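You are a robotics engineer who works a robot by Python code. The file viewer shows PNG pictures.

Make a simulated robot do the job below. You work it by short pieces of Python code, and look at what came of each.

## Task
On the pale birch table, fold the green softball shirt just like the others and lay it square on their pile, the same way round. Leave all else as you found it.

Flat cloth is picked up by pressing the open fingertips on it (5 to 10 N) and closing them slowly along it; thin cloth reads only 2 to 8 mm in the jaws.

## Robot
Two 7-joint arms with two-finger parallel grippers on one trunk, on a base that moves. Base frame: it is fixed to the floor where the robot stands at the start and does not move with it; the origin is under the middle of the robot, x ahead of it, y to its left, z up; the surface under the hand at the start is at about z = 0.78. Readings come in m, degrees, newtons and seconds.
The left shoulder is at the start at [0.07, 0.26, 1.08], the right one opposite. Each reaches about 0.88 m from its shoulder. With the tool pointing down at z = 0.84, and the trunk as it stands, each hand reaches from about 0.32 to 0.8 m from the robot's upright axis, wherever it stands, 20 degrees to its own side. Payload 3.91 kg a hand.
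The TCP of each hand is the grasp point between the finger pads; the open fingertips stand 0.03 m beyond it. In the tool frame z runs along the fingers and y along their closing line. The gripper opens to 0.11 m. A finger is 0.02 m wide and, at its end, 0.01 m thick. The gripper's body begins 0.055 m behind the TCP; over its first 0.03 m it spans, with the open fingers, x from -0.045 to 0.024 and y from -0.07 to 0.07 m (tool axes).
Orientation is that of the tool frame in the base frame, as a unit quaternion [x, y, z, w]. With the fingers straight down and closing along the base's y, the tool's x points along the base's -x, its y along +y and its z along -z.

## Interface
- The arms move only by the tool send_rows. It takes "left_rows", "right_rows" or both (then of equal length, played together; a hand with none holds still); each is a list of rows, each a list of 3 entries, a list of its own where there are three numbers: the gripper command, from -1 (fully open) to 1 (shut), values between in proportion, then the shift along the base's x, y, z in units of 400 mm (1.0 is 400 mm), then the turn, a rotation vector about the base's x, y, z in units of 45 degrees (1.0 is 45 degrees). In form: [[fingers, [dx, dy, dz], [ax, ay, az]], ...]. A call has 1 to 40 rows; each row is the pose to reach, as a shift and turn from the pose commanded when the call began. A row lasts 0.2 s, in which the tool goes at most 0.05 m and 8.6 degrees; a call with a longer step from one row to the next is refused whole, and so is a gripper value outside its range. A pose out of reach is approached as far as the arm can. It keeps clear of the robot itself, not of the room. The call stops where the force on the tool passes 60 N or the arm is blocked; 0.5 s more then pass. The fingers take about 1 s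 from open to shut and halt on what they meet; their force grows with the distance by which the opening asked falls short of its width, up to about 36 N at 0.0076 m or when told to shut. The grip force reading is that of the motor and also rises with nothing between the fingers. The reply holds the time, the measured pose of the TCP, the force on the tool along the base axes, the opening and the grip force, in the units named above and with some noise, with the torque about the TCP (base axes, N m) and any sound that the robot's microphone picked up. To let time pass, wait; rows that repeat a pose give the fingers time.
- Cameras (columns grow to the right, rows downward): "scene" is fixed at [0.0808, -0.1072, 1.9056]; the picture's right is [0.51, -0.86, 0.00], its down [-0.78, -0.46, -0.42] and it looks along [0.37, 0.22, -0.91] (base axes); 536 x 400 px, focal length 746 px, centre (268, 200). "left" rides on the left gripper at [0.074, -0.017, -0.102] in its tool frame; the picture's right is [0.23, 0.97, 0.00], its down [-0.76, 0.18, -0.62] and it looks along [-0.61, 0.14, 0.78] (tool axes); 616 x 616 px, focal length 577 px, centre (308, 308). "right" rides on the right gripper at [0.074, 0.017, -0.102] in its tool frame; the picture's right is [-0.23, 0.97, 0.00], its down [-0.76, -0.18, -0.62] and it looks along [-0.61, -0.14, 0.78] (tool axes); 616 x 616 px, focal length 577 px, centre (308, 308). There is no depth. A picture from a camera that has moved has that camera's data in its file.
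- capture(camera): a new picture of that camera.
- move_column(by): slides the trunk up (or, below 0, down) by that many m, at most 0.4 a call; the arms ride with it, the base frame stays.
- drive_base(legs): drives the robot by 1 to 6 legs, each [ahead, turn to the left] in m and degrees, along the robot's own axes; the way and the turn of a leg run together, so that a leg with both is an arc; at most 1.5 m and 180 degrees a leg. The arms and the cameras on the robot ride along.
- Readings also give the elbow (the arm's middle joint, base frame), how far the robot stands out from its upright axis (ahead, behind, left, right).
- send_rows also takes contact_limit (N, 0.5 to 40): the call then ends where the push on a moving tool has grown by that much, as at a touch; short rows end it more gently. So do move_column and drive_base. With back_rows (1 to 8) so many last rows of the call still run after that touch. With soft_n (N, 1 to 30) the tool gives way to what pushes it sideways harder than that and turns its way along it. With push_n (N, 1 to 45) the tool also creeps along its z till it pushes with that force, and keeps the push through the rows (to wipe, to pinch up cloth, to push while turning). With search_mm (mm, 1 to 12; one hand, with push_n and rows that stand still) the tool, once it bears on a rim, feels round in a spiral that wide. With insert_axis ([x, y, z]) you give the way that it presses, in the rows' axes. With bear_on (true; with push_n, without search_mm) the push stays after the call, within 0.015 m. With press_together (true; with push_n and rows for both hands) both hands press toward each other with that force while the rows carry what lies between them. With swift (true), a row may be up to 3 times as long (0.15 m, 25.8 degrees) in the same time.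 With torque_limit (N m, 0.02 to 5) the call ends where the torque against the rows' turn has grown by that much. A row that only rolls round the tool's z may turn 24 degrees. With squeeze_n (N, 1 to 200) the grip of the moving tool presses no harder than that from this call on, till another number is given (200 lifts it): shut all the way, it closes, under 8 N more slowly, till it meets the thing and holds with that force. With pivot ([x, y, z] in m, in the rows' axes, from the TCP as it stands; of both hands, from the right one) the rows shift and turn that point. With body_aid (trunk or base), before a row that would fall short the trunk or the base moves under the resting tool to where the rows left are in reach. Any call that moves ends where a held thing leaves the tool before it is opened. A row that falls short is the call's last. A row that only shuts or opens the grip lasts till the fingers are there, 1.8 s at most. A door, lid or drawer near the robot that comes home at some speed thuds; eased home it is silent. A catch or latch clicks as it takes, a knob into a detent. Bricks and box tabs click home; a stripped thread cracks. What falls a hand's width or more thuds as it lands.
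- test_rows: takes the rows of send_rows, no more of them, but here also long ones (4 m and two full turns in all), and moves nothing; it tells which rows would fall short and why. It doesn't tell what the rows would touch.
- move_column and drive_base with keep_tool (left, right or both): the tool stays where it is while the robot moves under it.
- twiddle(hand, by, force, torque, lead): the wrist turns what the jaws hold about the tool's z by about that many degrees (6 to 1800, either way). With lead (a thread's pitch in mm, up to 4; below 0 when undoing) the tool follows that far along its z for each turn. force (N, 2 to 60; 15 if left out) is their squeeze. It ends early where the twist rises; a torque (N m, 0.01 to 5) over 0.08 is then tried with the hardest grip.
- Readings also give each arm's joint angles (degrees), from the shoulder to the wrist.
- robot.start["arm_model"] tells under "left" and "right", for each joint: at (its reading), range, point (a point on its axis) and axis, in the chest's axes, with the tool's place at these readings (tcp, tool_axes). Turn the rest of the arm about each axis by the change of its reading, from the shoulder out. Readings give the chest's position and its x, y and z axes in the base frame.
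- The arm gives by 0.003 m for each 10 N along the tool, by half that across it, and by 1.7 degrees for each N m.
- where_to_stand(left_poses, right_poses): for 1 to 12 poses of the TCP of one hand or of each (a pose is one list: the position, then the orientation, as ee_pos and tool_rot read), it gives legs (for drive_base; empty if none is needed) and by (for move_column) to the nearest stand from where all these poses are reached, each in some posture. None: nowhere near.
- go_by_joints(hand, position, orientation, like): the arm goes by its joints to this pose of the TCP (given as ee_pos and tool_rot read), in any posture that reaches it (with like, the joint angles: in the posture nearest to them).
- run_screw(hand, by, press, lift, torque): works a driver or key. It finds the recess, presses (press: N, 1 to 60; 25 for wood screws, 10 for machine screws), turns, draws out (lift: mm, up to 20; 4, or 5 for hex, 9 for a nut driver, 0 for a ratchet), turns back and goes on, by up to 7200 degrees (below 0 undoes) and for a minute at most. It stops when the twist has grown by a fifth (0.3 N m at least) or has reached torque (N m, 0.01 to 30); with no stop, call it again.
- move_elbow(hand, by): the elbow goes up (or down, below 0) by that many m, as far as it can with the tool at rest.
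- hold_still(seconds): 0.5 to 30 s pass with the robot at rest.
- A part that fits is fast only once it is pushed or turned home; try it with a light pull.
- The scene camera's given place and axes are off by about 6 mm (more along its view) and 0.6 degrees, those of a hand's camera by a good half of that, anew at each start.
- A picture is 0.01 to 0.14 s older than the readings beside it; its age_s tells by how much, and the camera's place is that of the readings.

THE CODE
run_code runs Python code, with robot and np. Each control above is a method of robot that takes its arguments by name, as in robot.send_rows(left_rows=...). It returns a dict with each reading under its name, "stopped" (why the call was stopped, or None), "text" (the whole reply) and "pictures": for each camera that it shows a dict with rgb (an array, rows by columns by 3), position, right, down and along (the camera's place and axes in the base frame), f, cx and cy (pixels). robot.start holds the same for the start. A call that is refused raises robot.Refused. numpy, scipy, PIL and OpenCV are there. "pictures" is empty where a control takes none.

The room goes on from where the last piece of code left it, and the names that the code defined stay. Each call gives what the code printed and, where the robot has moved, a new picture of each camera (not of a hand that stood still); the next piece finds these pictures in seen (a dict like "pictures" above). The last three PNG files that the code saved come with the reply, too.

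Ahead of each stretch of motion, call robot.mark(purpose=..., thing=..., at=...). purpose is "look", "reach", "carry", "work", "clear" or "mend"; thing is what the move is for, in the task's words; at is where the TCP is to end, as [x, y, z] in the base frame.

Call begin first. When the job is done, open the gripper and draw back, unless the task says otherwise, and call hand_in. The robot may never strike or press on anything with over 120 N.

Request:
begin()

```text
The code runs in /workdir/runs/start0.
time_s: 0.0
left_ee_pos: [0.55, 0.3131, 0.9284]
left_tool_rot: [0.0, 1.0, -0.001, -0.001]
left_contact_force: [0.0, 0.0, 0.0]
left_wrist_torque: [0.0, 0.0, 0.0]
left_gripper_width: 0.11
left_grip_force: 0.1
left_joint angles: [122.4, 34.2, -124.6, 96.0, -72.2, 24.8, 147.6]
left_elbow: [0.356, 0.452, 1.241]
right_ee_pos: [0.5551, -0.2123, 0.9559]
right_tool_rot: [0.001, 1.0, 0.0, 0.0]
right_contact_force: [0.0, 0.0, 0.0]
right_wrist_torque: [0.0, 0.0, 0.0]
right_gripper_width: 0.11
right_grip_force: 0.1
right_joint angles: [121.4, 23.1, -117.1, 93.6, -74.6, 27.8, 157.4]
right_elbow: [0.384, -0.383, 1.255]
trunk travel left (down, up): [-0.59, 0.35]
robot x, y, heading: [0.0015, 0.0022, -0.3]
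stands out: [0.61, 0.28, 0.53, 0.46]
chest position: [0.0002, 0.0001, 1.0799]
chest axes: [[1.0, 0.0, -0.0002], [0.0, 1.0, -0.0001], [0.0002, 0.0001, 1.0]]
at 0 s; pictures: scene, right, left
```

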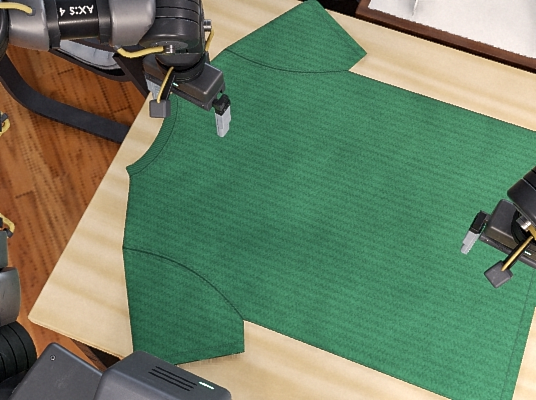

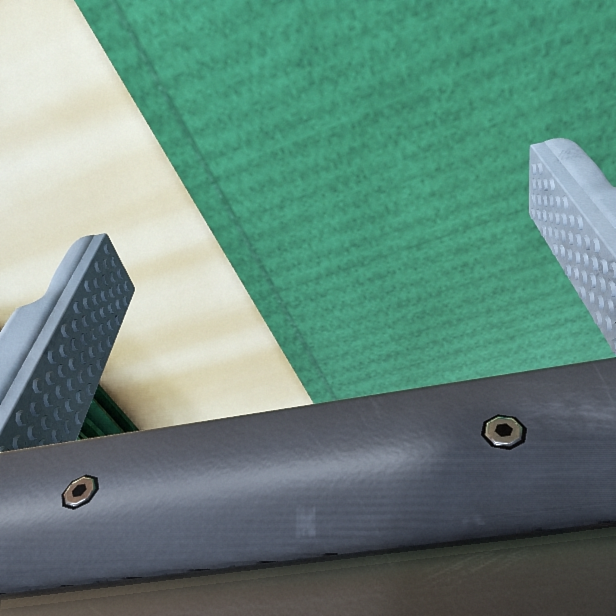

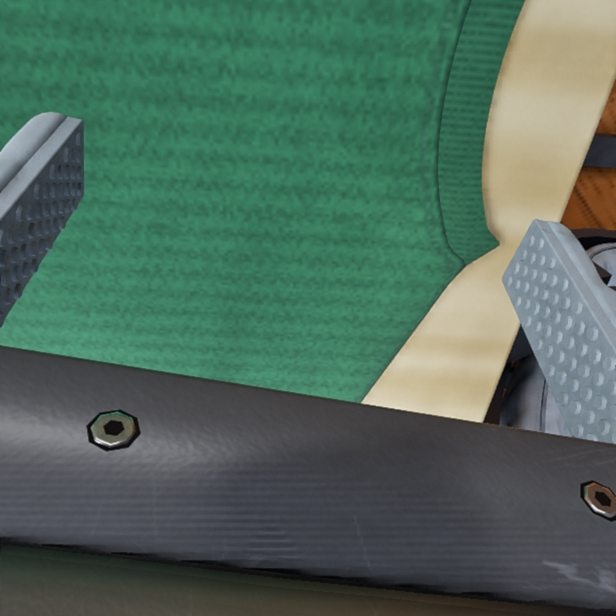

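```python
from PIL import Image
import cv2, os
print(os.getcwd())
S=robot.start
print(S.keys())
for k,p in S['pictures'].items():
    print(k,{a:b for a,b in p.items() if a!='rgb'})
print(S['arm_model'])
def up(p,s=3,name='a.png',box=None):
    im=Image.fromarray(p['rgb'] if isinstance(p,dict) else p)
    if box: im=im.crop(box)
    im=im.resize((int(im.width*s),int(im.height*s)),Image.LANCZOS); im.save(name)
up(S['pictures']['scene'],3,'scene0.png')
def ray(p,u,v):
    return np.array(p['along'])+np.array(p['right'])*(u-p['cx'])/p['f']+np.array(p['down'])*(v-p['cy'])/p['f']
def onz(p,u,v,z=0.78):
    d=ray(p,u,v); o=np.array(p['position']); return o+d*(z-o[2])/d[2]
def proj(p,X):
    d=np.array(X)-np.array(p['position']); z=d@np.array(p['along'])
    return np.array([p['cx']+p['f']*(d@np.array(p['right']))/z,p['cy']+p['f']*(d@np.array(p['down']))/z])
def ortho(p,x0,x1,y0,y1,z=0.78,ppm=1000):
    # up = +x, left = +y
    xs=np.arange(x1,x0,-1/ppm); ys=np.arange(y1,y0,-1/ppm)
    X,Y=np.meshgrid(xs,ys,indexing='ij')
    D=np.stack([X,Y,np.full_like(X,z)],-1)-np.array(p['position'])
    Z=D@np.array(p['along'])
    u=p['cx']+p['f']*(D@np.array(p['right']))/Z; v=p['cy']+p['f']*(D@np.array(p['down']))/Z
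    u[Z<=0]=-10
    return cv2.remap(np.ascontiguousarray(p['rgb']),u.astype(np.float32),v.astype(np.float32),cv2.INTER_CUBIC)
def grid(im,x0,x1,y0,y1,ppm=1000,step=0.1):
    im=im.copy()
    for x in np.arange(np.ceil(x0/step)*step,x1,step):
        r=int(round((x1-x)*ppm)); cv2.line(im,(0,r),(im.shape[1],r),(255,255,0),1); cv2.putText(im,'%.2f'%x,(2,r-2),0,0.45,(255,0,0),1)
    for y in np.arange(np.ceil(y0/step)*step,y1,step):
        c=int(round((y1-y)*ppm)); cv2.line(im,(c,0),(c,im.shape[0]),(255,255,0),1); cv2.putText(im,'%.2f'%y,(c+2,12),0,0.45,(255,0,0),1)
    return im
B=(0.1,1.2,-0.6,0.7)
Image.fromarray(grid(ortho(S['pictures']['scene'],*B),*B)).save('ortho0.png')
```

```text
/workdir/runs/start0
dict_keys(['stopped', 'text', 'time_s', 'left_ee_pos', 'left_tool_rot', 'left_contact_force', 'left_wrist_torque', 'left_gripper_width', 'left_grip_force', 'left_joint angles', 'left_elbow', 'right_ee_pos', 'right_tool_rot', 'right_contact_force', 'right_wrist_torque', 'right_gripper_width', 'right_grip_force', 'right_joint angles', 'right_elbow', 'trunk travel left (down, up)', 'robot x, y, heading', 'stands out', 'chest position', 'chest axes', 'pictures', 'arm_model'])
scene {'position': array([ 0.0808, -0.1072,  1.9056]), 'right': array([ 0.507 , -0.8619,  0.    ]), 'down': array([-0.7802, -0.4589, -0.425 ]), 'along': array([ 0.3664,  0.2155, -0.9052]), 'f': 746.4, 'cx': 268.0, 'cy': 200.0, 'age_s': 0.029}
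right {'position': array([ 0.4815, -0.1949,  1.058 ]), 'right': array([ 2.281e-01,  9.736e-01, -3.000e-04]), 'down': array([ 0.7618, -0.1783,  0.6228]), 'along': array([ 0.6063, -0.1422, -0.7824]), 'f': 576.7, 'cx': 308.0, 'cy': 308.0, 'age_s': 0.029}
left {'position': array([0.4761, 0.2965, 1.0302]), 'right': array([-2.267e-01,  9.739e-01, -8.000e-04]), 'down': array([0.7634, 0.1782, 0.6209]), 'along': array([ 0.6049,  0.1402, -0.7839]), 'f': 576.7, 'cx': 308.0, 'cy': 308.0, 'age_s': 0.03}
{'left': {'at': [122.39, 34.18, -124.63, 96.02, -72.24, 24.77, 147.56], 'range': [[-66.0, 170.0], [-23.0, 147.0], [-147.0, 147.0], [2.0, 144.0], [-84.0, 84.0], [-115.0, 115.0], [-172.0, 172.0]], 'point': [[0.0698, 0.1877, 0.0001], [0.0698, 0.2601, 0.0001], [0.1491, 0.3239, 0.0504], [0.3556, 0.4516, 0.1607], [0.5228, 0.2959, 0.1093], [0.5501, 0.3132, 0.0388], [0.5499, 0.3131, -0.0162]], 'axis': [[0.0, -1.0, -0.0001], [-0.5359, 0.0, 0.8443], [-0.6985, -0.5618, -0.4434], [0.1715, 0.4701, -0.8658], [-0.7674, -0.4873, -0.4166], [-0.5361, 0.8442, 0.0], [0.0022, 0.0014, 1.0]], 'slides': [False, False, False, False, False, False, False], 'tcp': [0.5497, 0.3129, -0.1512], 'tool_axes': [[-1.0, 0.0004, 0.0022], [0.0004, 1.0, -0.0014], [-0.0022, -0.0014, -1.0]]}, 'right': {'at': [121.4, 23.1, -117.08, 93.57, -74.56, 27.75, 157.41], 'range': [[-66.0, 170.0], [-23.0, 147.0], [-147.0, 147.0], [2.0, 144.0], [-84.0, 84.0], [-115.0, 115.0], [-172.0, 172.0]], 'point': [[0.0698, -0.1879, 0.0001], [0.0698, -0.2602, 0.0001], [0.1589, -0.3048, 0.0545], [0.3834, -0.3833, 0.1751], [0.5214, -0.1985, 0.1348], [0.5548, -0.2124, 0.0662], [0.5548, -0.2124, 0.0112]], 'axis': [[0.0, -1.0, -0.0001], [0.5212, 0.0, -0.8534], [0.785, -0.3924, 0.4794], [-0.3116, 0.4186, 0.853], [0.8168, -0.3407, 0.4656], [0.385, 0.9229,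 -0.0001], [-0.0001, -0.0001, -1.0]], 'slides': [False, False, False, False, False, False, False], 'tcp': [0.5547, -0.2124, -0.1238], 'tool_axes': [[-1.0, 0.001, 0.0001], [0.001, 1.0, -0.0001], [-0.0001, -0.0001, -1.0]]}}
at 0 s; pictures: scene0.png, ortho0.png
```

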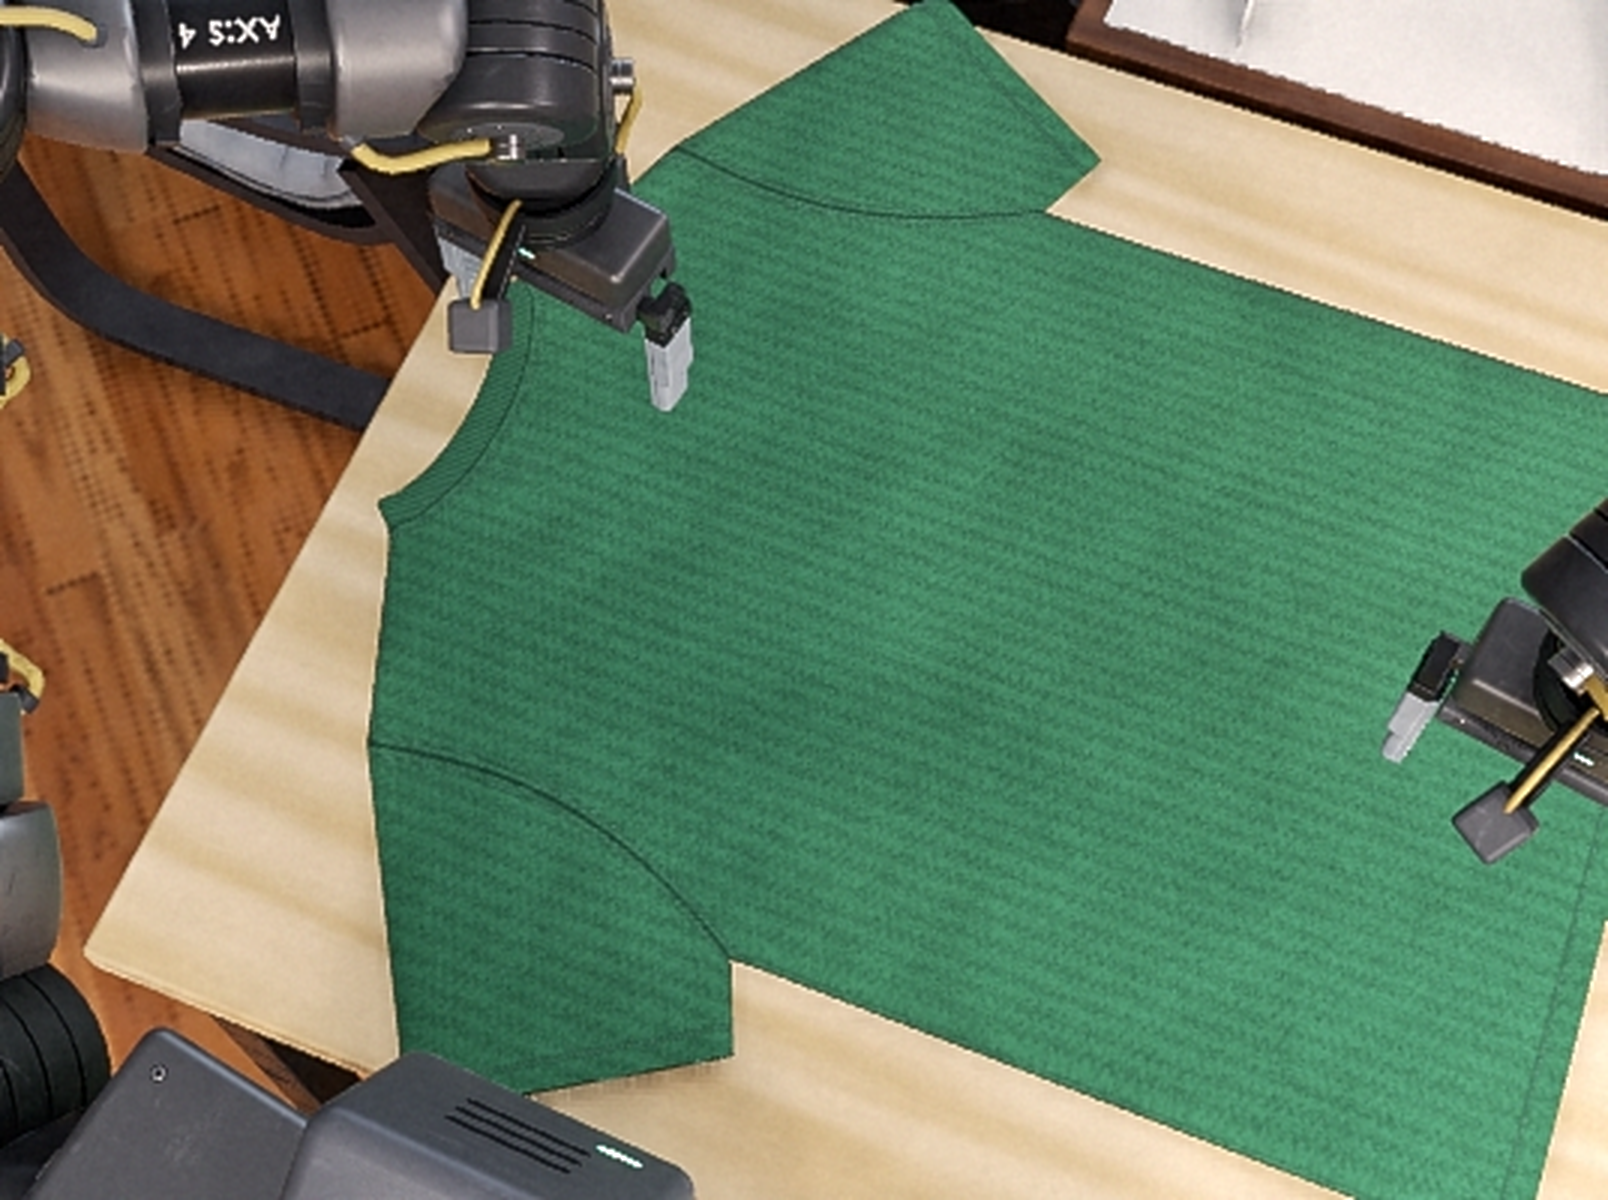

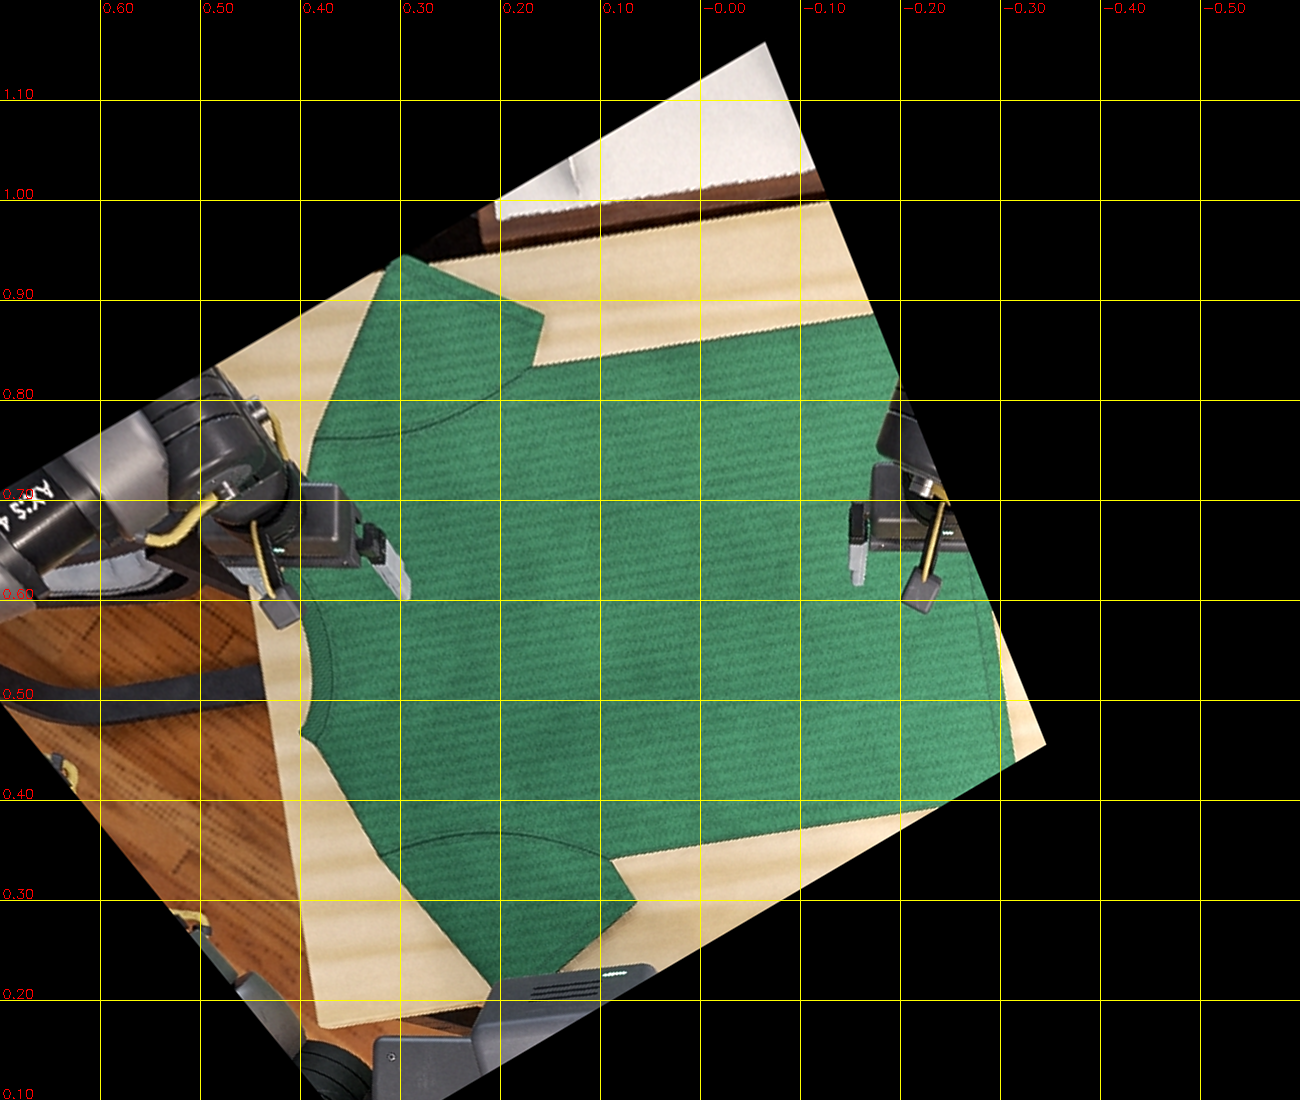

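```python
pr=S['pictures']['right']; pl=S['pictures']['left']
for uv in [(100,385),(135,430),(82,437),(75,0),(313,403)]:
    print(uv,onz(pr,*uv))
B=(0.1,1.2,-0.8,0.7)
a=ortho(S['pictures']['scene'],*B); b=ortho(pr,*B); c=ortho(pl,*B)
m=a.copy()
m[b.sum(-1)>0]=b[b.sum(-1)>0]
m[c.sum(-1)>0]=c[c.sum(-1)>0]
Image.fromarray(grid(m,*B)).save('ortho0.png')
up(pr,6,'r.png',(40,350,180,460))
```

```text
(100, 385) [ 0.73031696 -0.40053898  0.78      ]
(135, 430) [ 0.78021417 -0.39659013  0.78      ]
(82, 437) [ 0.77867334 -0.43859241  0.78      ]
(75, 0) [ 0.5082516  -0.30469656  0.78      ]
(313, 403) [ 0.78156661 -0.26161029  0.78      ]
at 0 s; pictures: ortho0.png, r.png
```

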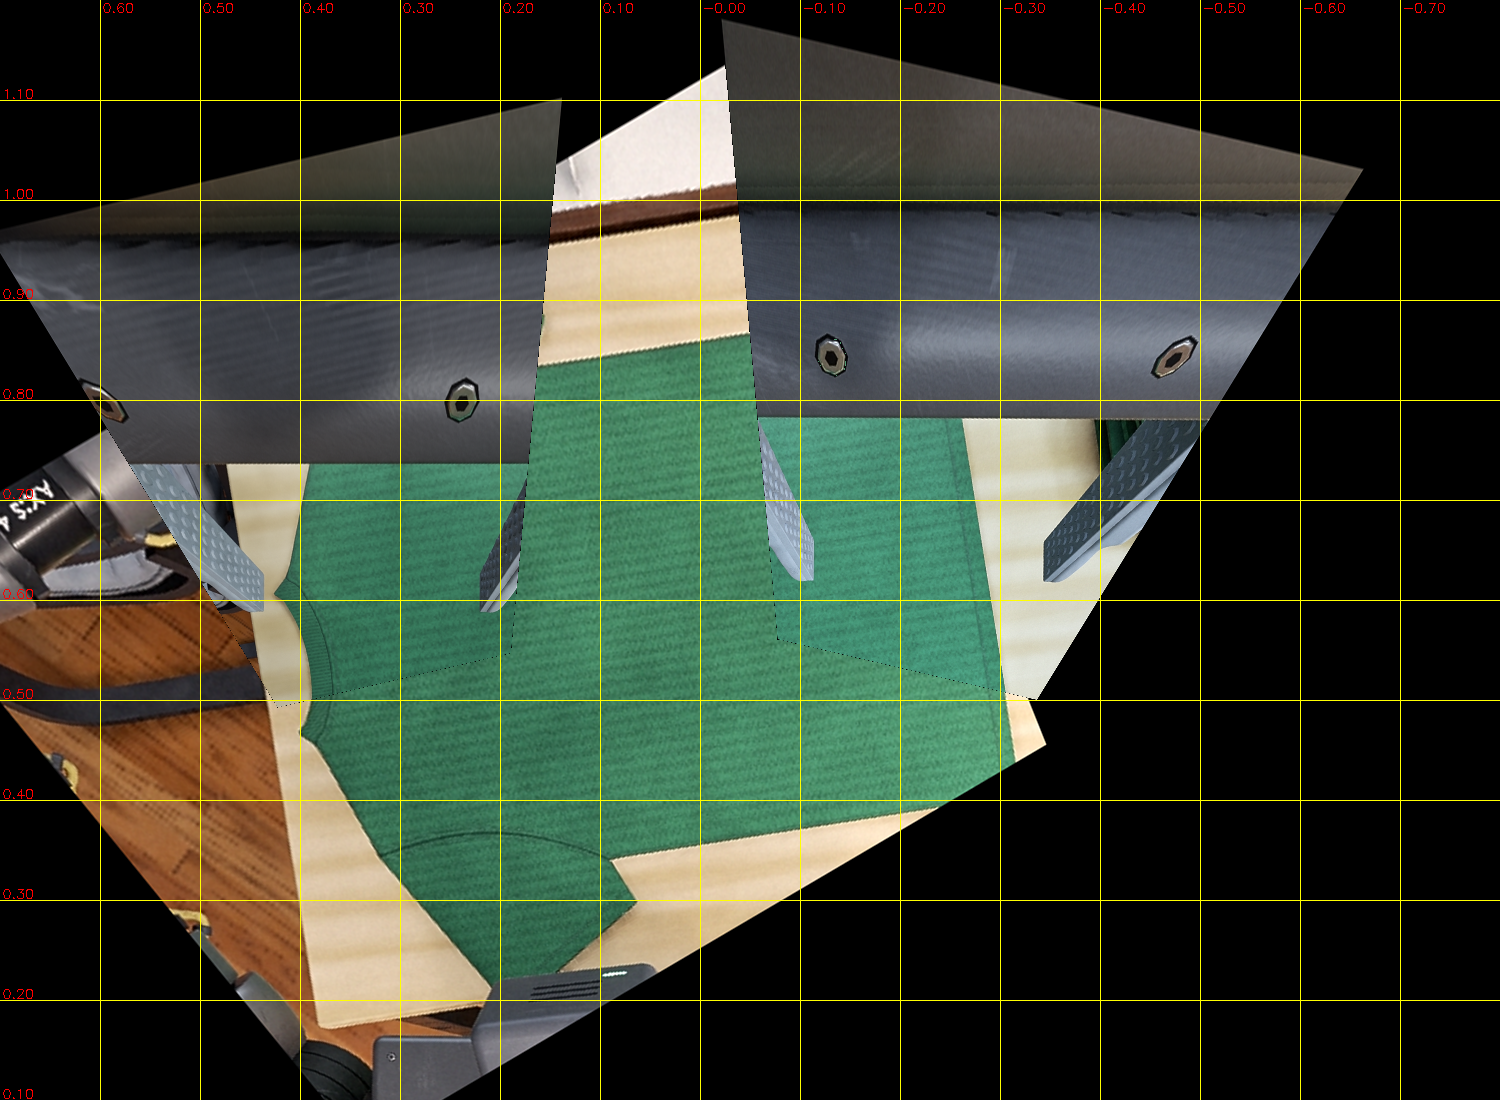

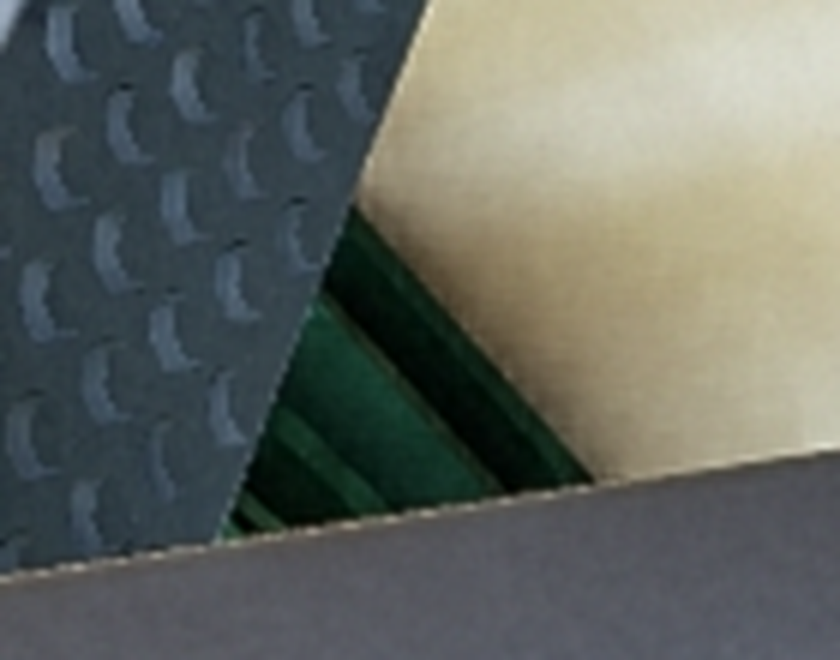

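```python
from scipy.spatial.transform import Rotation as Rot, Slerp
last=dict(S)
cmd={h:[np.array(S[h+'_ee_pos']),Rot.from_quat(S[h+'_tool_rot']),-1.0] for h in('left','right')}
DOWN=Rot.from_quat([0,1,0,0])
def ori(yaw=0,pitch=0,roll=0):
    # pitch>0: fingers lean toward +x of the yawed frame ; roll>0: fingers lean toward +y of the yawed frame
    return Rot.from_euler('z',yaw,degrees=True)*Rot.from_euler('y',-pitch,degrees=True)*Rot.from_euler('x',roll,degrees=True)*DOWN
def torows(h,poses):
    p0,r0,_=cmd[h]
    return [[float(g),((np.array(p)-p0)/0.4).tolist(),((r*r0.inv()).as_rotvec()/np.radians(45)).tolist()] for p,r,g in poses]
def line(a,b,n,ease=True):
    sl=Slerp([0,1],Rot.concatenate([a[1],b[1]])); out=[]
    for i in range(1,n+1):
        t=i/n
        if ease: t=0.5*t+0.5*(0.5-0.5*np.cos(np.pi*t))
        out.append((np.array(a[0])*(1-t)+np.array(b[0])*t,sl(t),b[2]))
    return out
def nrows(a,b,step=0.036,ang=6.3):
    return max(1,int(np.ceil(max(np.linalg.norm(np.array(a[0])-np.array(b[0]))/step,np.degrees((b[1]*a[1].inv()).magnitude())/ang))))
def show(r):
    for h in('left','right'):
        if h+'_ee_pos' in r:
            print(h,np.round(r[h+'_ee_pos'],4),np.round(r[h+'_tool_rot'],3),'F',r[h+'_contact_force'],'w',r[h+'_gripper_width'],'gf',r[h+'_grip_force'],'J',r[h+'_joint angles'],'elb',r[h+'_elbow'])
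    print('stopped',r['stopped'],'t',r.get('time_s'),'base',r.get('robot x, y, heading'),'chest',r.get('chest position'))
def send(L=None,R=None,**kw):
    global last
    a={}
    if L: a['left_rows']=torows('left',L)
    if R: a['right_rows']=torows('right',R)
    r=robot.send_rows(**a,**kw); last=r
    for h,P in(('left',L),('right',R)):
        if P: cmd[h]=[np.array(P[-1][0],float),P[-1][1],P[-1][2]]
    return r
def test(L=None,R=None):
    a={}
    if L: a['left_rows']=torows('left',L)
    if R: a['right_rows']=torows('right',R)
    return robot.test_rows(**a)['text']
for tg in [((0.585,-0.5,1.2),ori(0),-1),((0.55,-0.5,1.15),ori(0),-1),((0.5,-0.48,1.2),ori(0,10),-1)]:
    print(tg[0],test(R=line(cmd['right'],tg,nrows(cmd['right'],tg))))
```

```text
(0.585, -0.5, 1.2) right hand would fall short: row 7, 8, 9, 10, 11 (row 7: joint 3, 5 at its end (1 is at the shoulder); short by 0.018 m and 0.0 degrees; another posture of the arm reaches the last pose; with body_aid the robot looks for a place from which the rows are in reach)
(0.55, -0.5, 1.15) right hand would fall short: row 8, 9, 10 (row 8: joint 3, 5 at its end (1 is at the shoulder); short by 0.037 m and 0.0 degrees; another posture of the arm reaches the last pose; with body_aid the robot looks for a place from which the rows are in reach)
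(0.5, -0.48, 1.2) right hand would fall short: row 10, 11 (row 10: joint 3, 5 at its end (1 is at the shoulder); short by 0.028 m and 0.0 degrees; another posture of the arm reaches the last pose; with body_aid the robot looks for a place from which the rows are in reach)
at 0 s; pictures: scene
```

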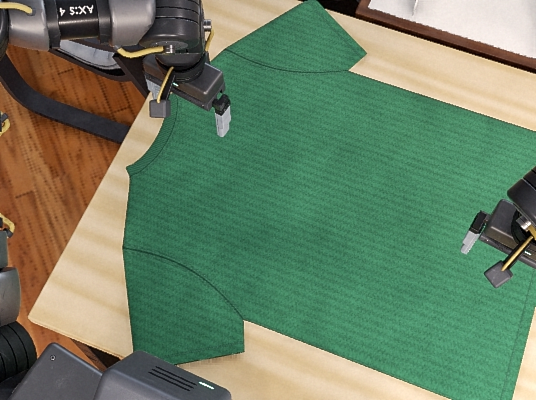

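```python
from scipy.optimize import least_squares
AM=S['arm_model']
def fk(h,q):
    m=AM[h]; R=np.eye(3); t=np.zeros(3); pts=[]
    for i in range(7):
        ax=np.array(m['axis'][i]); ax=ax/np.linalg.norm(ax); p=np.array(m['point'][i])
        pts.append(R@p+t)
        Ri=Rot.from_rotvec(ax*np.radians(q[i]-m['at'][i])).as_matrix()
        t=R@(p-Ri@p)+t; R=R@Ri
    return R@np.array(m['tcp'])+t, R@np.array(m['tool_axes']).T, pts
def ik(h,p,r,q0,chest=(0,0,1.08),yaw=0,margin=2):
    Rb=Rot.from_euler('z',yaw,degrees=True).as_matrix()
    pl=Rb.T@(np.array(p)-np.array(chest)); Rl=Rb.T@r.as_matrix()
    rg=np.array(AM[h]['range']); lo=rg[:,0]+margin; hi=rg[:,1]-margin
    q0=np.clip(q0,lo+1e-3,hi-1e-3)
    def f(q):
        a,R,_=fk(h,q); return np.r_[(a-pl)*1000,Rot.from_matrix(R@Rl.T).as_rotvec()*300,(q-q0)*0.01]
    s=least_squares(f,q0,bounds=(lo,hi),max_nfev=60)
    return s.x,np.linalg.norm(s.fun[:3]),np.degrees(np.linalg.norm(s.fun[3:6])/300)
for tg in [((0.585,-0.45,1.15),ori(-10,10),-1),((0.55,-0.42,1.15),ori(-20,10),-1),((0.55,-0.45,1.2),ori(-15,15),-1),((0.6,-0.4,1.2),ori(-20,0),-1),((0.6,-0.35,1.2),ori(0,0,-20),-1),((0.6,-0.5,1.2),ori(0,10,-10),-1)]:
    print(tg[0],test(R=line(cmd['right'],tg,nrows(cmd['right'],tg))), ik('right',tg[0],tg[1],S['right_joint angles']))
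```

```text
(0.585, -0.45, 1.15) every row is in reach (array([ 143.84994671,   28.52413645, -145.        ,   63.73921514,
        -82.        ,   44.40798949,  119.60558819]), np.float64(4.490764724392549), np.float64(1.1312315928999368))
(0.55, -0.42, 1.15) every row is in reach (array([ 149.14112935,   29.74104062, -143.06558051,   76.49981527,
        -82.        ,   42.42091115,  138.73858024]), np.float64(0.0017885323856581755), np.float64(0.0003283494005502711))
(0.55, -0.45, 1.2) every row is in reach (array([ 153.64182307,   30.61000057, -145.        ,   72.27997081,
        -82.        ,   41.77399801,  128.69277814]), np.float64(5.468138984519419), np.float64(1.3794388231008783))
(0.6, -0.4, 1.2) right hand would fall short: row 6, 7, 8, 9 (row 6: joint 3, 5 at its end (1 is at the shoulder); short by 0.008 m and 0.0 degrees; the last pose is in reach with the trunk moved by 0.1 m; with body_aid the robot looks for a place from which the rows are in reach) (array([ 145.15401423,   22.27269826, -145.        ,   64.10998736,
        -82.        ,   52.09561995,  134.56656306]), np.float64(39.842069109756245), np.float64(9.193614548105524))
(0.6, -0.35, 1.2) right hand would fall short: row 6, 7, 8 (row 6: joint 3, 5 at its end (1 is at the shoulder); short by 0.042 m and 3.0 degrees; another posture of the arm reaches the last pose; with body_aid the robot looks for a place from which the rows are in reach) (array([ 146.64935761,   12.72478796, -145.        ,   73.30922015,
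        -82.        ,   41.63281809,  123.94202246]), np.float64(39.15263049634813), np.float64(10.399948337986377))
(0.6, -0.5, 1.2) right hand would fall short: row 8, 9, 10, 11 (row 8: joint 3, 5 at its end (1 is at the shoulder); short by 0.01 m and 0.0 degrees; another posture of the arm reaches the last pose; with body_aid the robot looks for a place from which the rows are in reach) (array([ 145.53023615,   29.173785  , -145.        ,   60.48826285,
        -82.        ,   35.12680405,  105.98942081]), np.float64(26.13106600293695), np.float64(7.570812618357461))
at 0 s; pictures: scene
```

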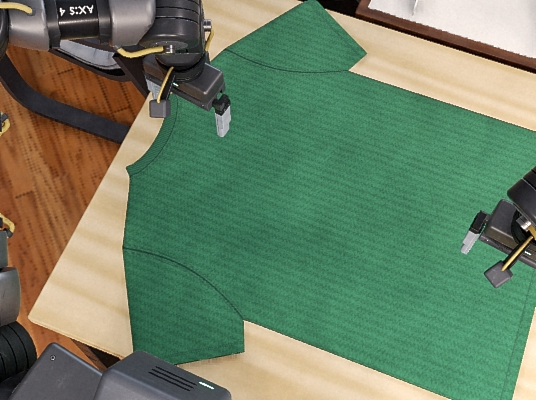

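```python
tg=((0.55,-0.44,1.16),ori(-15,10),-1)
P=line(cmd['right'],tg,nrows(cmd['right'],tg))
print(test(R=P))
robot.mark(purpose='look',thing='the pile of folded shirts',at=list(tg[0]))
r=send(R=P); show(r)
print(r['pictures'].keys())
```

```text
every row is in reach
left [0.5502 0.3132 0.9281] [ 0.     1.    -0.001 -0.002] F [0.2, -0.1, 0.3] w 0.11 gf 0.2 J [122.3, 34.2, -124.6, 96.0, -72.2, 24.7, 147.6] elb [0.356, 0.452, 1.241]
right [ 0.5499 -0.4397  1.1602] [ 0.129  0.988 -0.012  0.087] F [-0.2, -0.4, -0.1] w 0.11 gf 0.0 J [150.0, 29.6, -146.5, 72.8, -82.1, 44.8, 128.9] elb [0.261, -0.432, 1.36]
stopped None t 2.4 base [0.0015, 0.0022, -0.3] chest [0.0003, 0.0001, 1.0806]
dict_keys([])
at 2 s; pictures: scene, right
```

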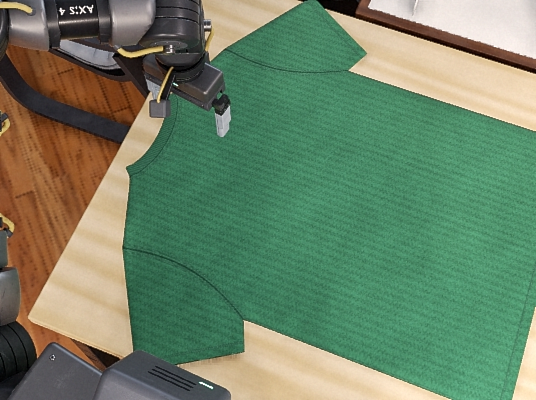

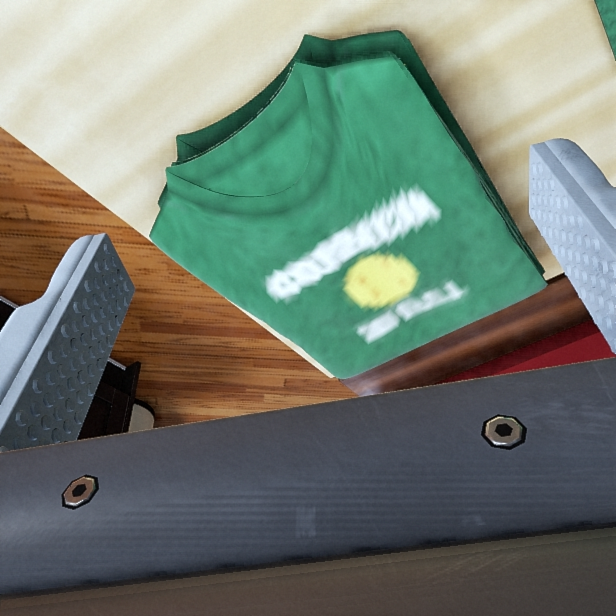

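```python
pile1=dict(seen['right']); scene1=dict(seen['scene'])
up(pile1,3.2,'p1.png',(120,10,590,410))
B=(0.55,1.15,-0.85,-0.25)
Image.fromarray(grid(ortho(pile1,*B,z=0.78,ppm=1600),*B,ppm=1600)).save('o1.png')
Image.fromarray(grid(ortho(pile1,*B,z=0.82,ppm=1600),*B,ppm=1600)).save('o2.png')
```

```text
at 2 s; pictures: p1.png, o1.png, o2.png
```

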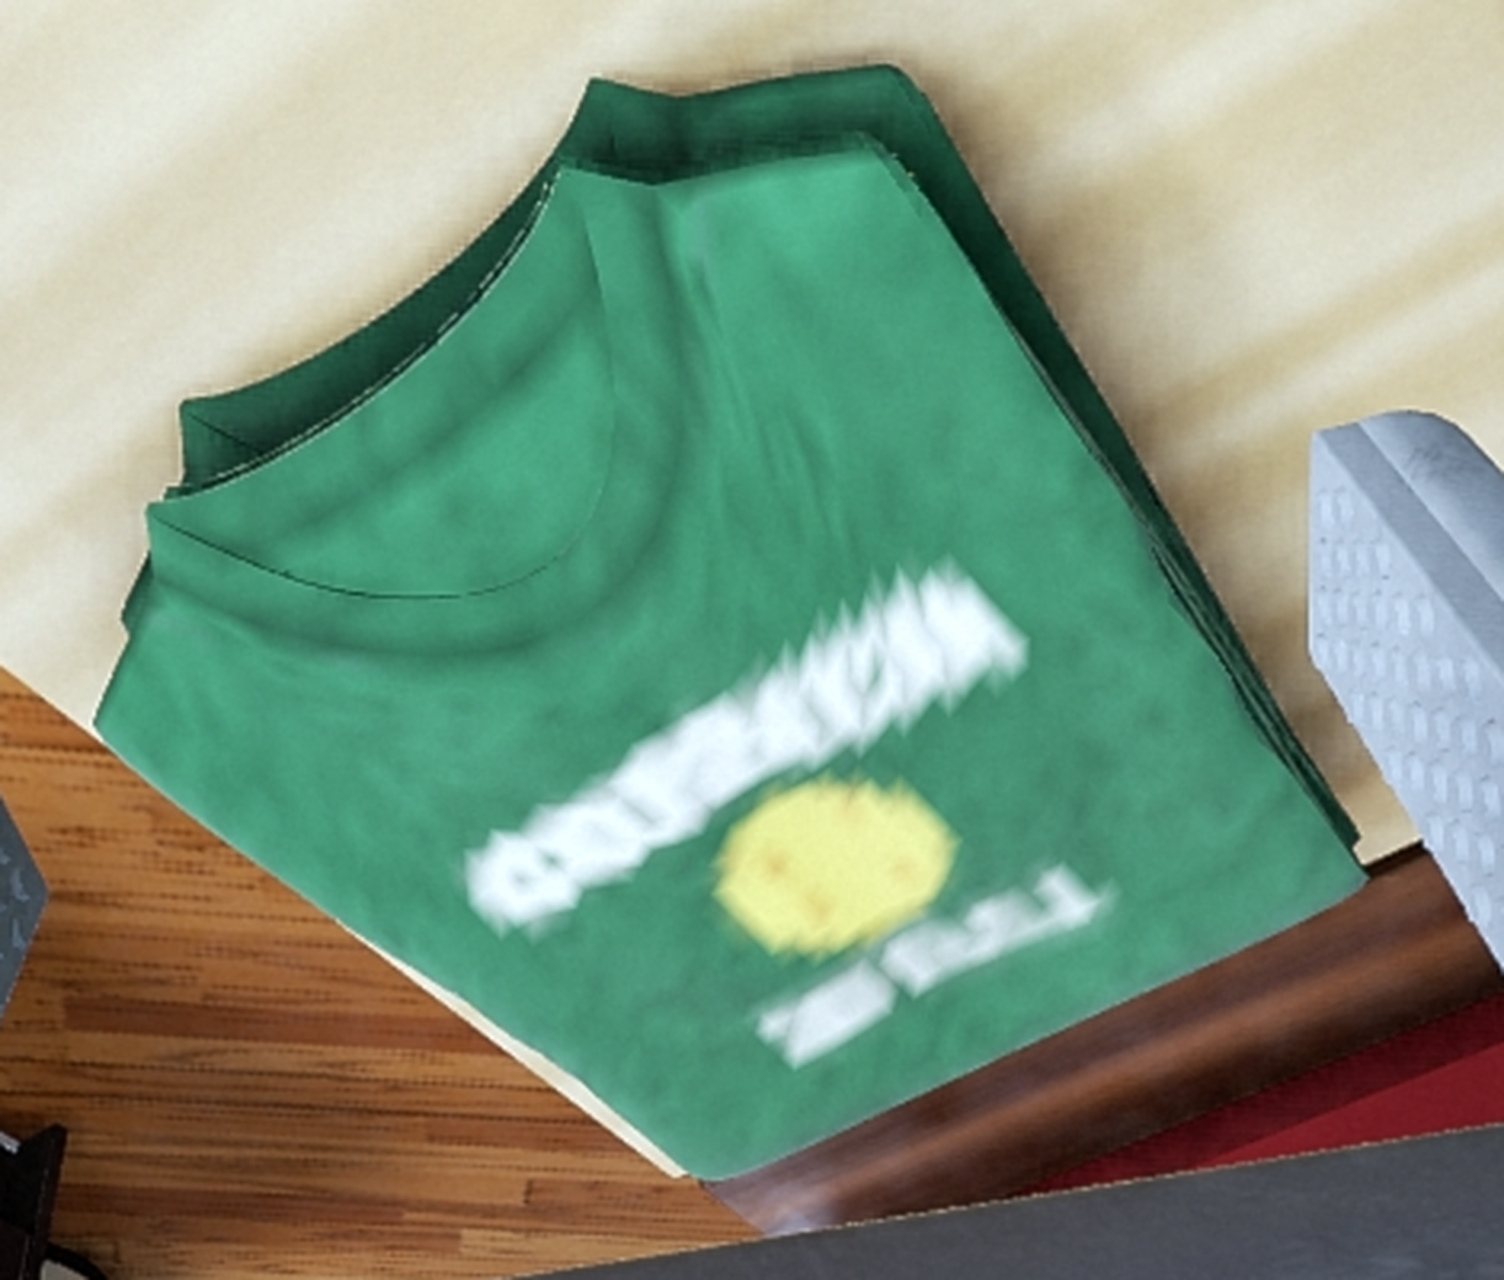

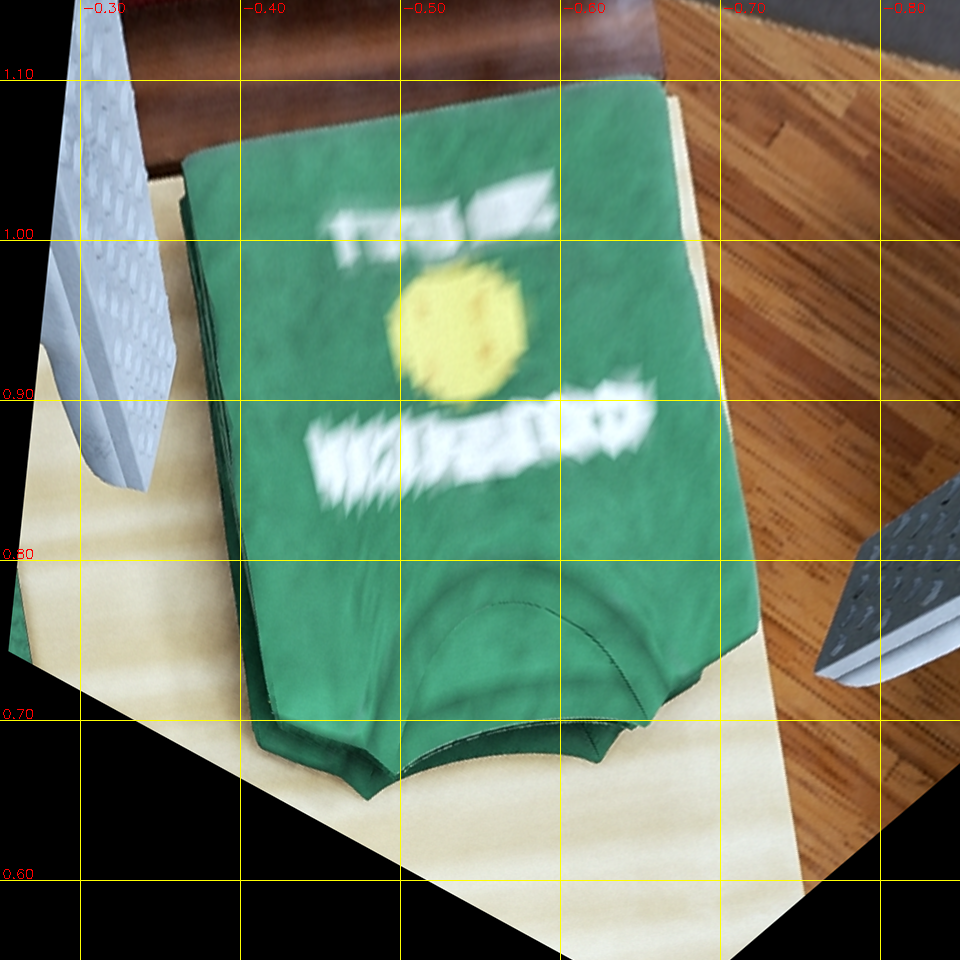

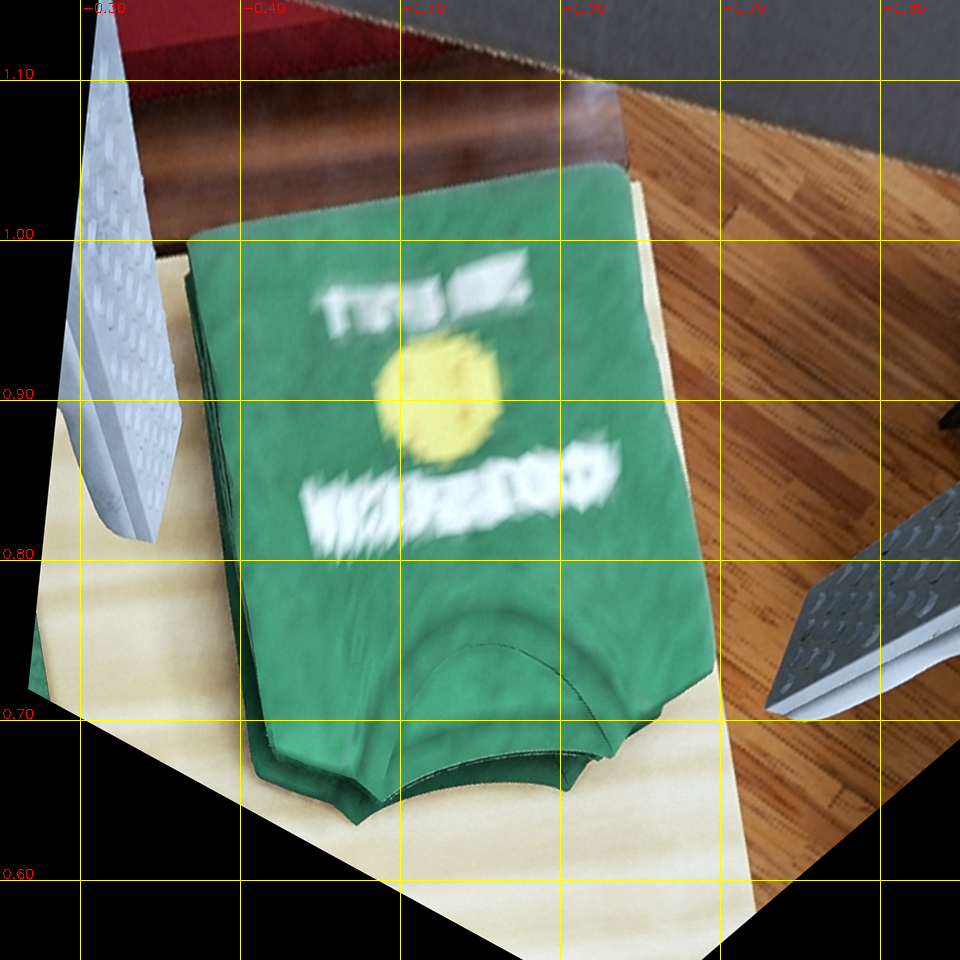

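```python
sc=scene1
# table yaw from long edges
def fitedge(p,pts,z=0.78):
    W=np.array([onz(p,u,v,z)[:2] for u,v in pts]); d=W[-1]-W[0]; return W,np.degrees(np.arctan2(d[1],d[0]))
print(fitedge(sc,[(348.5,70.5),(535,131)]))
print(fitedge(sc,[(244,320),(472,399)]))
print(fitedge(sc,[(326,9),(535,73)]))
print(fitedge(sc,[(28,318),(151,93)]))
TH=8.6
RT=Rot.from_euler('z',TH,degrees=True)
def T2B(X,Y,z): return RT.apply([X,Y,z])
def B2T(p): return RT.inv().apply(p)
def orthoT(p,x0,x1,y0,y1,z=0.78,ppm=1000):
    q=dict(p)
    for k in('position','right','down','along'): q[k]=B2T(np.array(p[k]))
    return ortho(q,x0,x1,y0,y1,z,ppm)
def oT(yaw=0,pitch=0,roll=0): return ori(TH+yaw,pitch,roll)
def pose(X,Y,z,r): return list(T2B(X,Y,z))+list(r.as_quat())
for name,L,R in [('far side down',[pose(0.93,0.09,0.81,oT())],[pose(0.83,-0.35,0.81,oT())]),
                 ('far side lean30',[pose(0.92,0.09,0.81,oT(0,30))],[pose(0.82,-0.35,0.81,oT(0,30))]),
                 ('near side',[pose(0.27,0.09,0.81,oT())],[pose(0.37,-0.35,0.81,oT())]),
                 ('pile',[pose(0.92,-0.54,1.18,oT(0,60)),pose(0.62,-0.54,0.86,oT(0,30))],[pose(0.92,-0.76,1.18,oT(0,60)),pose(0.62,-0.76,0.86,oT(0,30))]),
                 ('pile down',[pose(0.92,-0.54,1.18,oT()),pose(0.62,-0.54,0.86,oT())],[pose(0.92,-0.76,1.18,oT()),pose(0.62,-0.76,0.86,oT())])]:
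    try:
        r=robot.where_to_stand(left_poses=L,right_poses=R); print(name,{k:v for k,v in r.items() if k!='pictures'})
    except Exception as e: print(name,e)
B=(0.15,1.05,-0.9,0.45)
a=orthoT(sc,*B); b=orthoT(pile1,*B); m=a.copy(); k=a.sum(-1)==0; m[k]=b[k]
Image.fromarray(grid(m,*B)).save('oT.png')
print(onz(pile1,130,400,0),onz(pile1,5,300,0))
```

```text
(array([[ 0.83409198,  0.16647874],
       [ 0.88659255, -0.17270712]]), np.float64(-81.20135030763502))
(array([[ 0.34055774,  0.08870276],
       [ 0.40898068, -0.26459036]]), np.float64(-79.03911738485593))
(array([[ 0.93646577,  0.26866929],
       [ 1.00047678, -0.12711281]]), np.float64(-80.81293707342061))
(array([[0.17344423, 0.37907962],
       [0.61244915, 0.4479384 ]]), np.float64(8.91432371187966))
far side down {'stopped': None, 'text': 'legs: [[0.225, 0.0]]\nby: 0.0', 'legs': [[0.225, 0.0]], 'by': 0.0}
far side lean30 {'stopped': None, 'text': 'legs: [[0.225, 0.0]]\nby: 0.0', 'legs': [[0.225, 0.0]], 'by': 0.0}
near side {'stopped': None, 'text': 'legs: []\nby: 0.2', 'legs': [], 'by': 0.2}
pile {'stopped': None, 'text': 'legs: [[0.0, -51.3], [0.4802, 0.0], [0.0, 51.3]]\nby: 0.2', 'legs': [[0.0, -51.3], [0.4802, 0.0], [0.0, 51.3]], 'by': 0.2}
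pile down {'stopped': None, 'text': 'legs: [[0.0, -47.7], [1.115, 0.0], [0.0, 107.7]]\nby: 0.3', 'legs': [[0.0, -47.7], [1.115, 0.0], [0.0, 107.7]], 'by': 0.3}
[ 1.86153245 -1.8692417   0.        ] [ 1.22283188 -1.81677958  0.        ]
at 2 s; pictures: scene, oT.png
```

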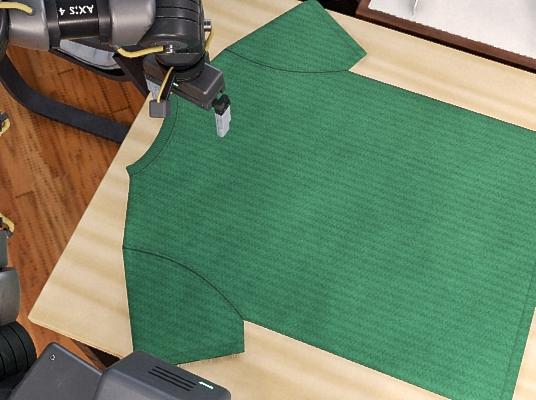

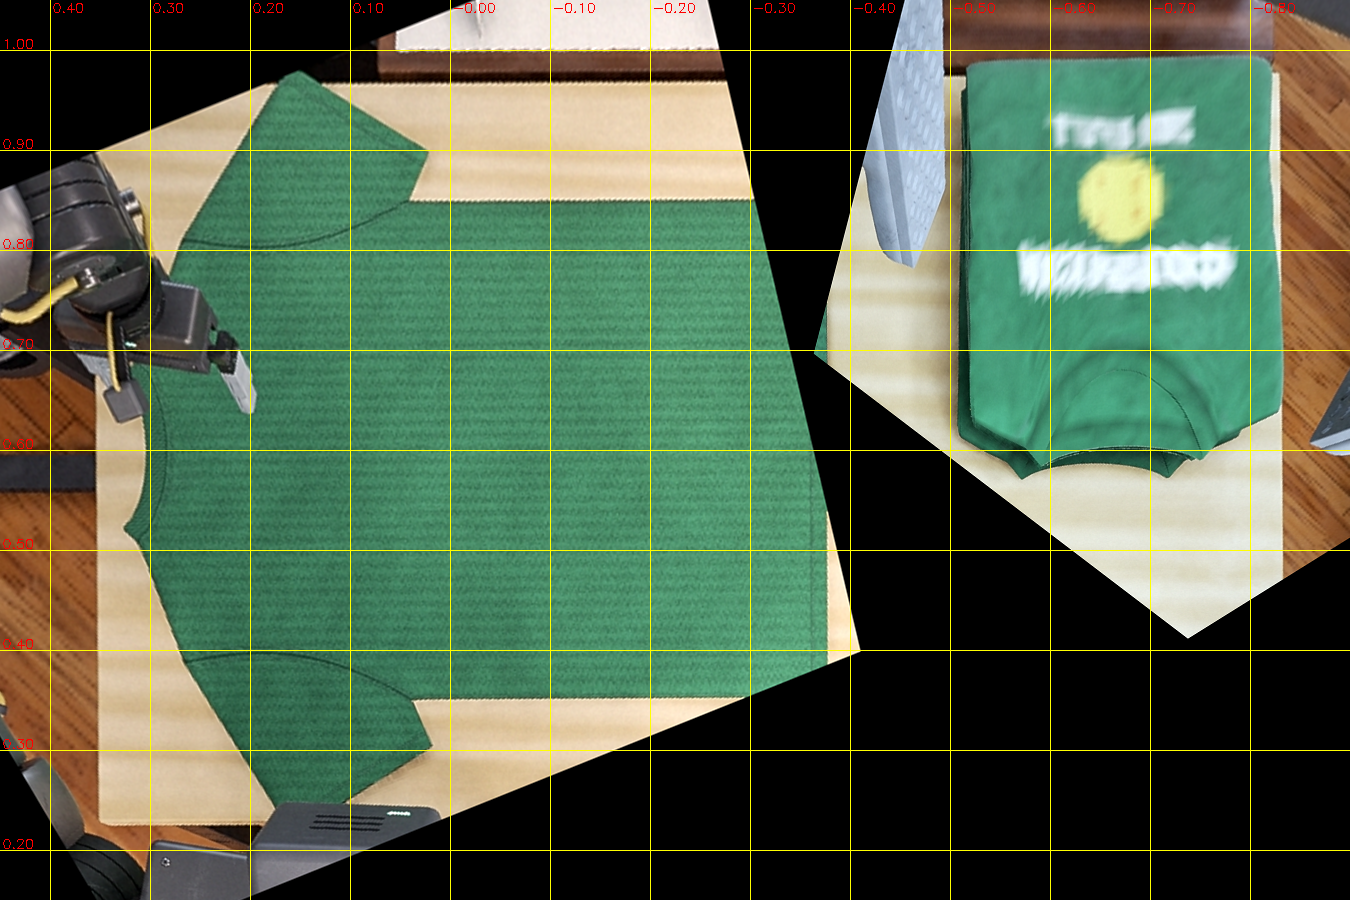

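```python
def stand(L,R):
    a={}
    if L: a['left_poses']=L
    if R: a['right_poses']=R
    r=robot.where_to_stand(**a)
    if r.get('legs') is None: return r['text']
    x,y,h=last['robot x, y, heading']
    for d,t in r['legs']:
        if abs(t)<1e-6: x+=d*np.cos(np.radians(h)); y+=d*np.sin(np.radians(h))
        h+=t
    return r['legs'],r['by'],np.round(B2T([x,y,0])[:2],3),round(h-TH,1)
for X in(0.75,0.8,0.85,0.9,0.95,1.0,1.05,1.1,1.2):
    print(X,stand([pose(X,0.09,0.85,oT())],[pose(X,-0.35,0.85,oT())]))
```

```text
0.75 ([[0.0, -18.4], [0.2372, 0.0], [0.0, 18.4]], 0.0, array([ 0.213, -0.107]), -8.9)
0.8 ([[0.225, 0.0]], 0.0, array([ 0.224, -0.033]), -8.9)
0.85 ([[0.225, 0.0]], 0.0, array([ 0.224, -0.033]), -8.9)
0.9 ([[0.225, 0.0]], 0.0, array([ 0.224, -0.033]), -8.9)
0.95 legs: None
by: None
1.0 legs: None
by: None
1.05 legs: None
by: None
1.1 legs: None
by: None
1.2 legs: None
by: None
at 2 s; pictures: scene
```

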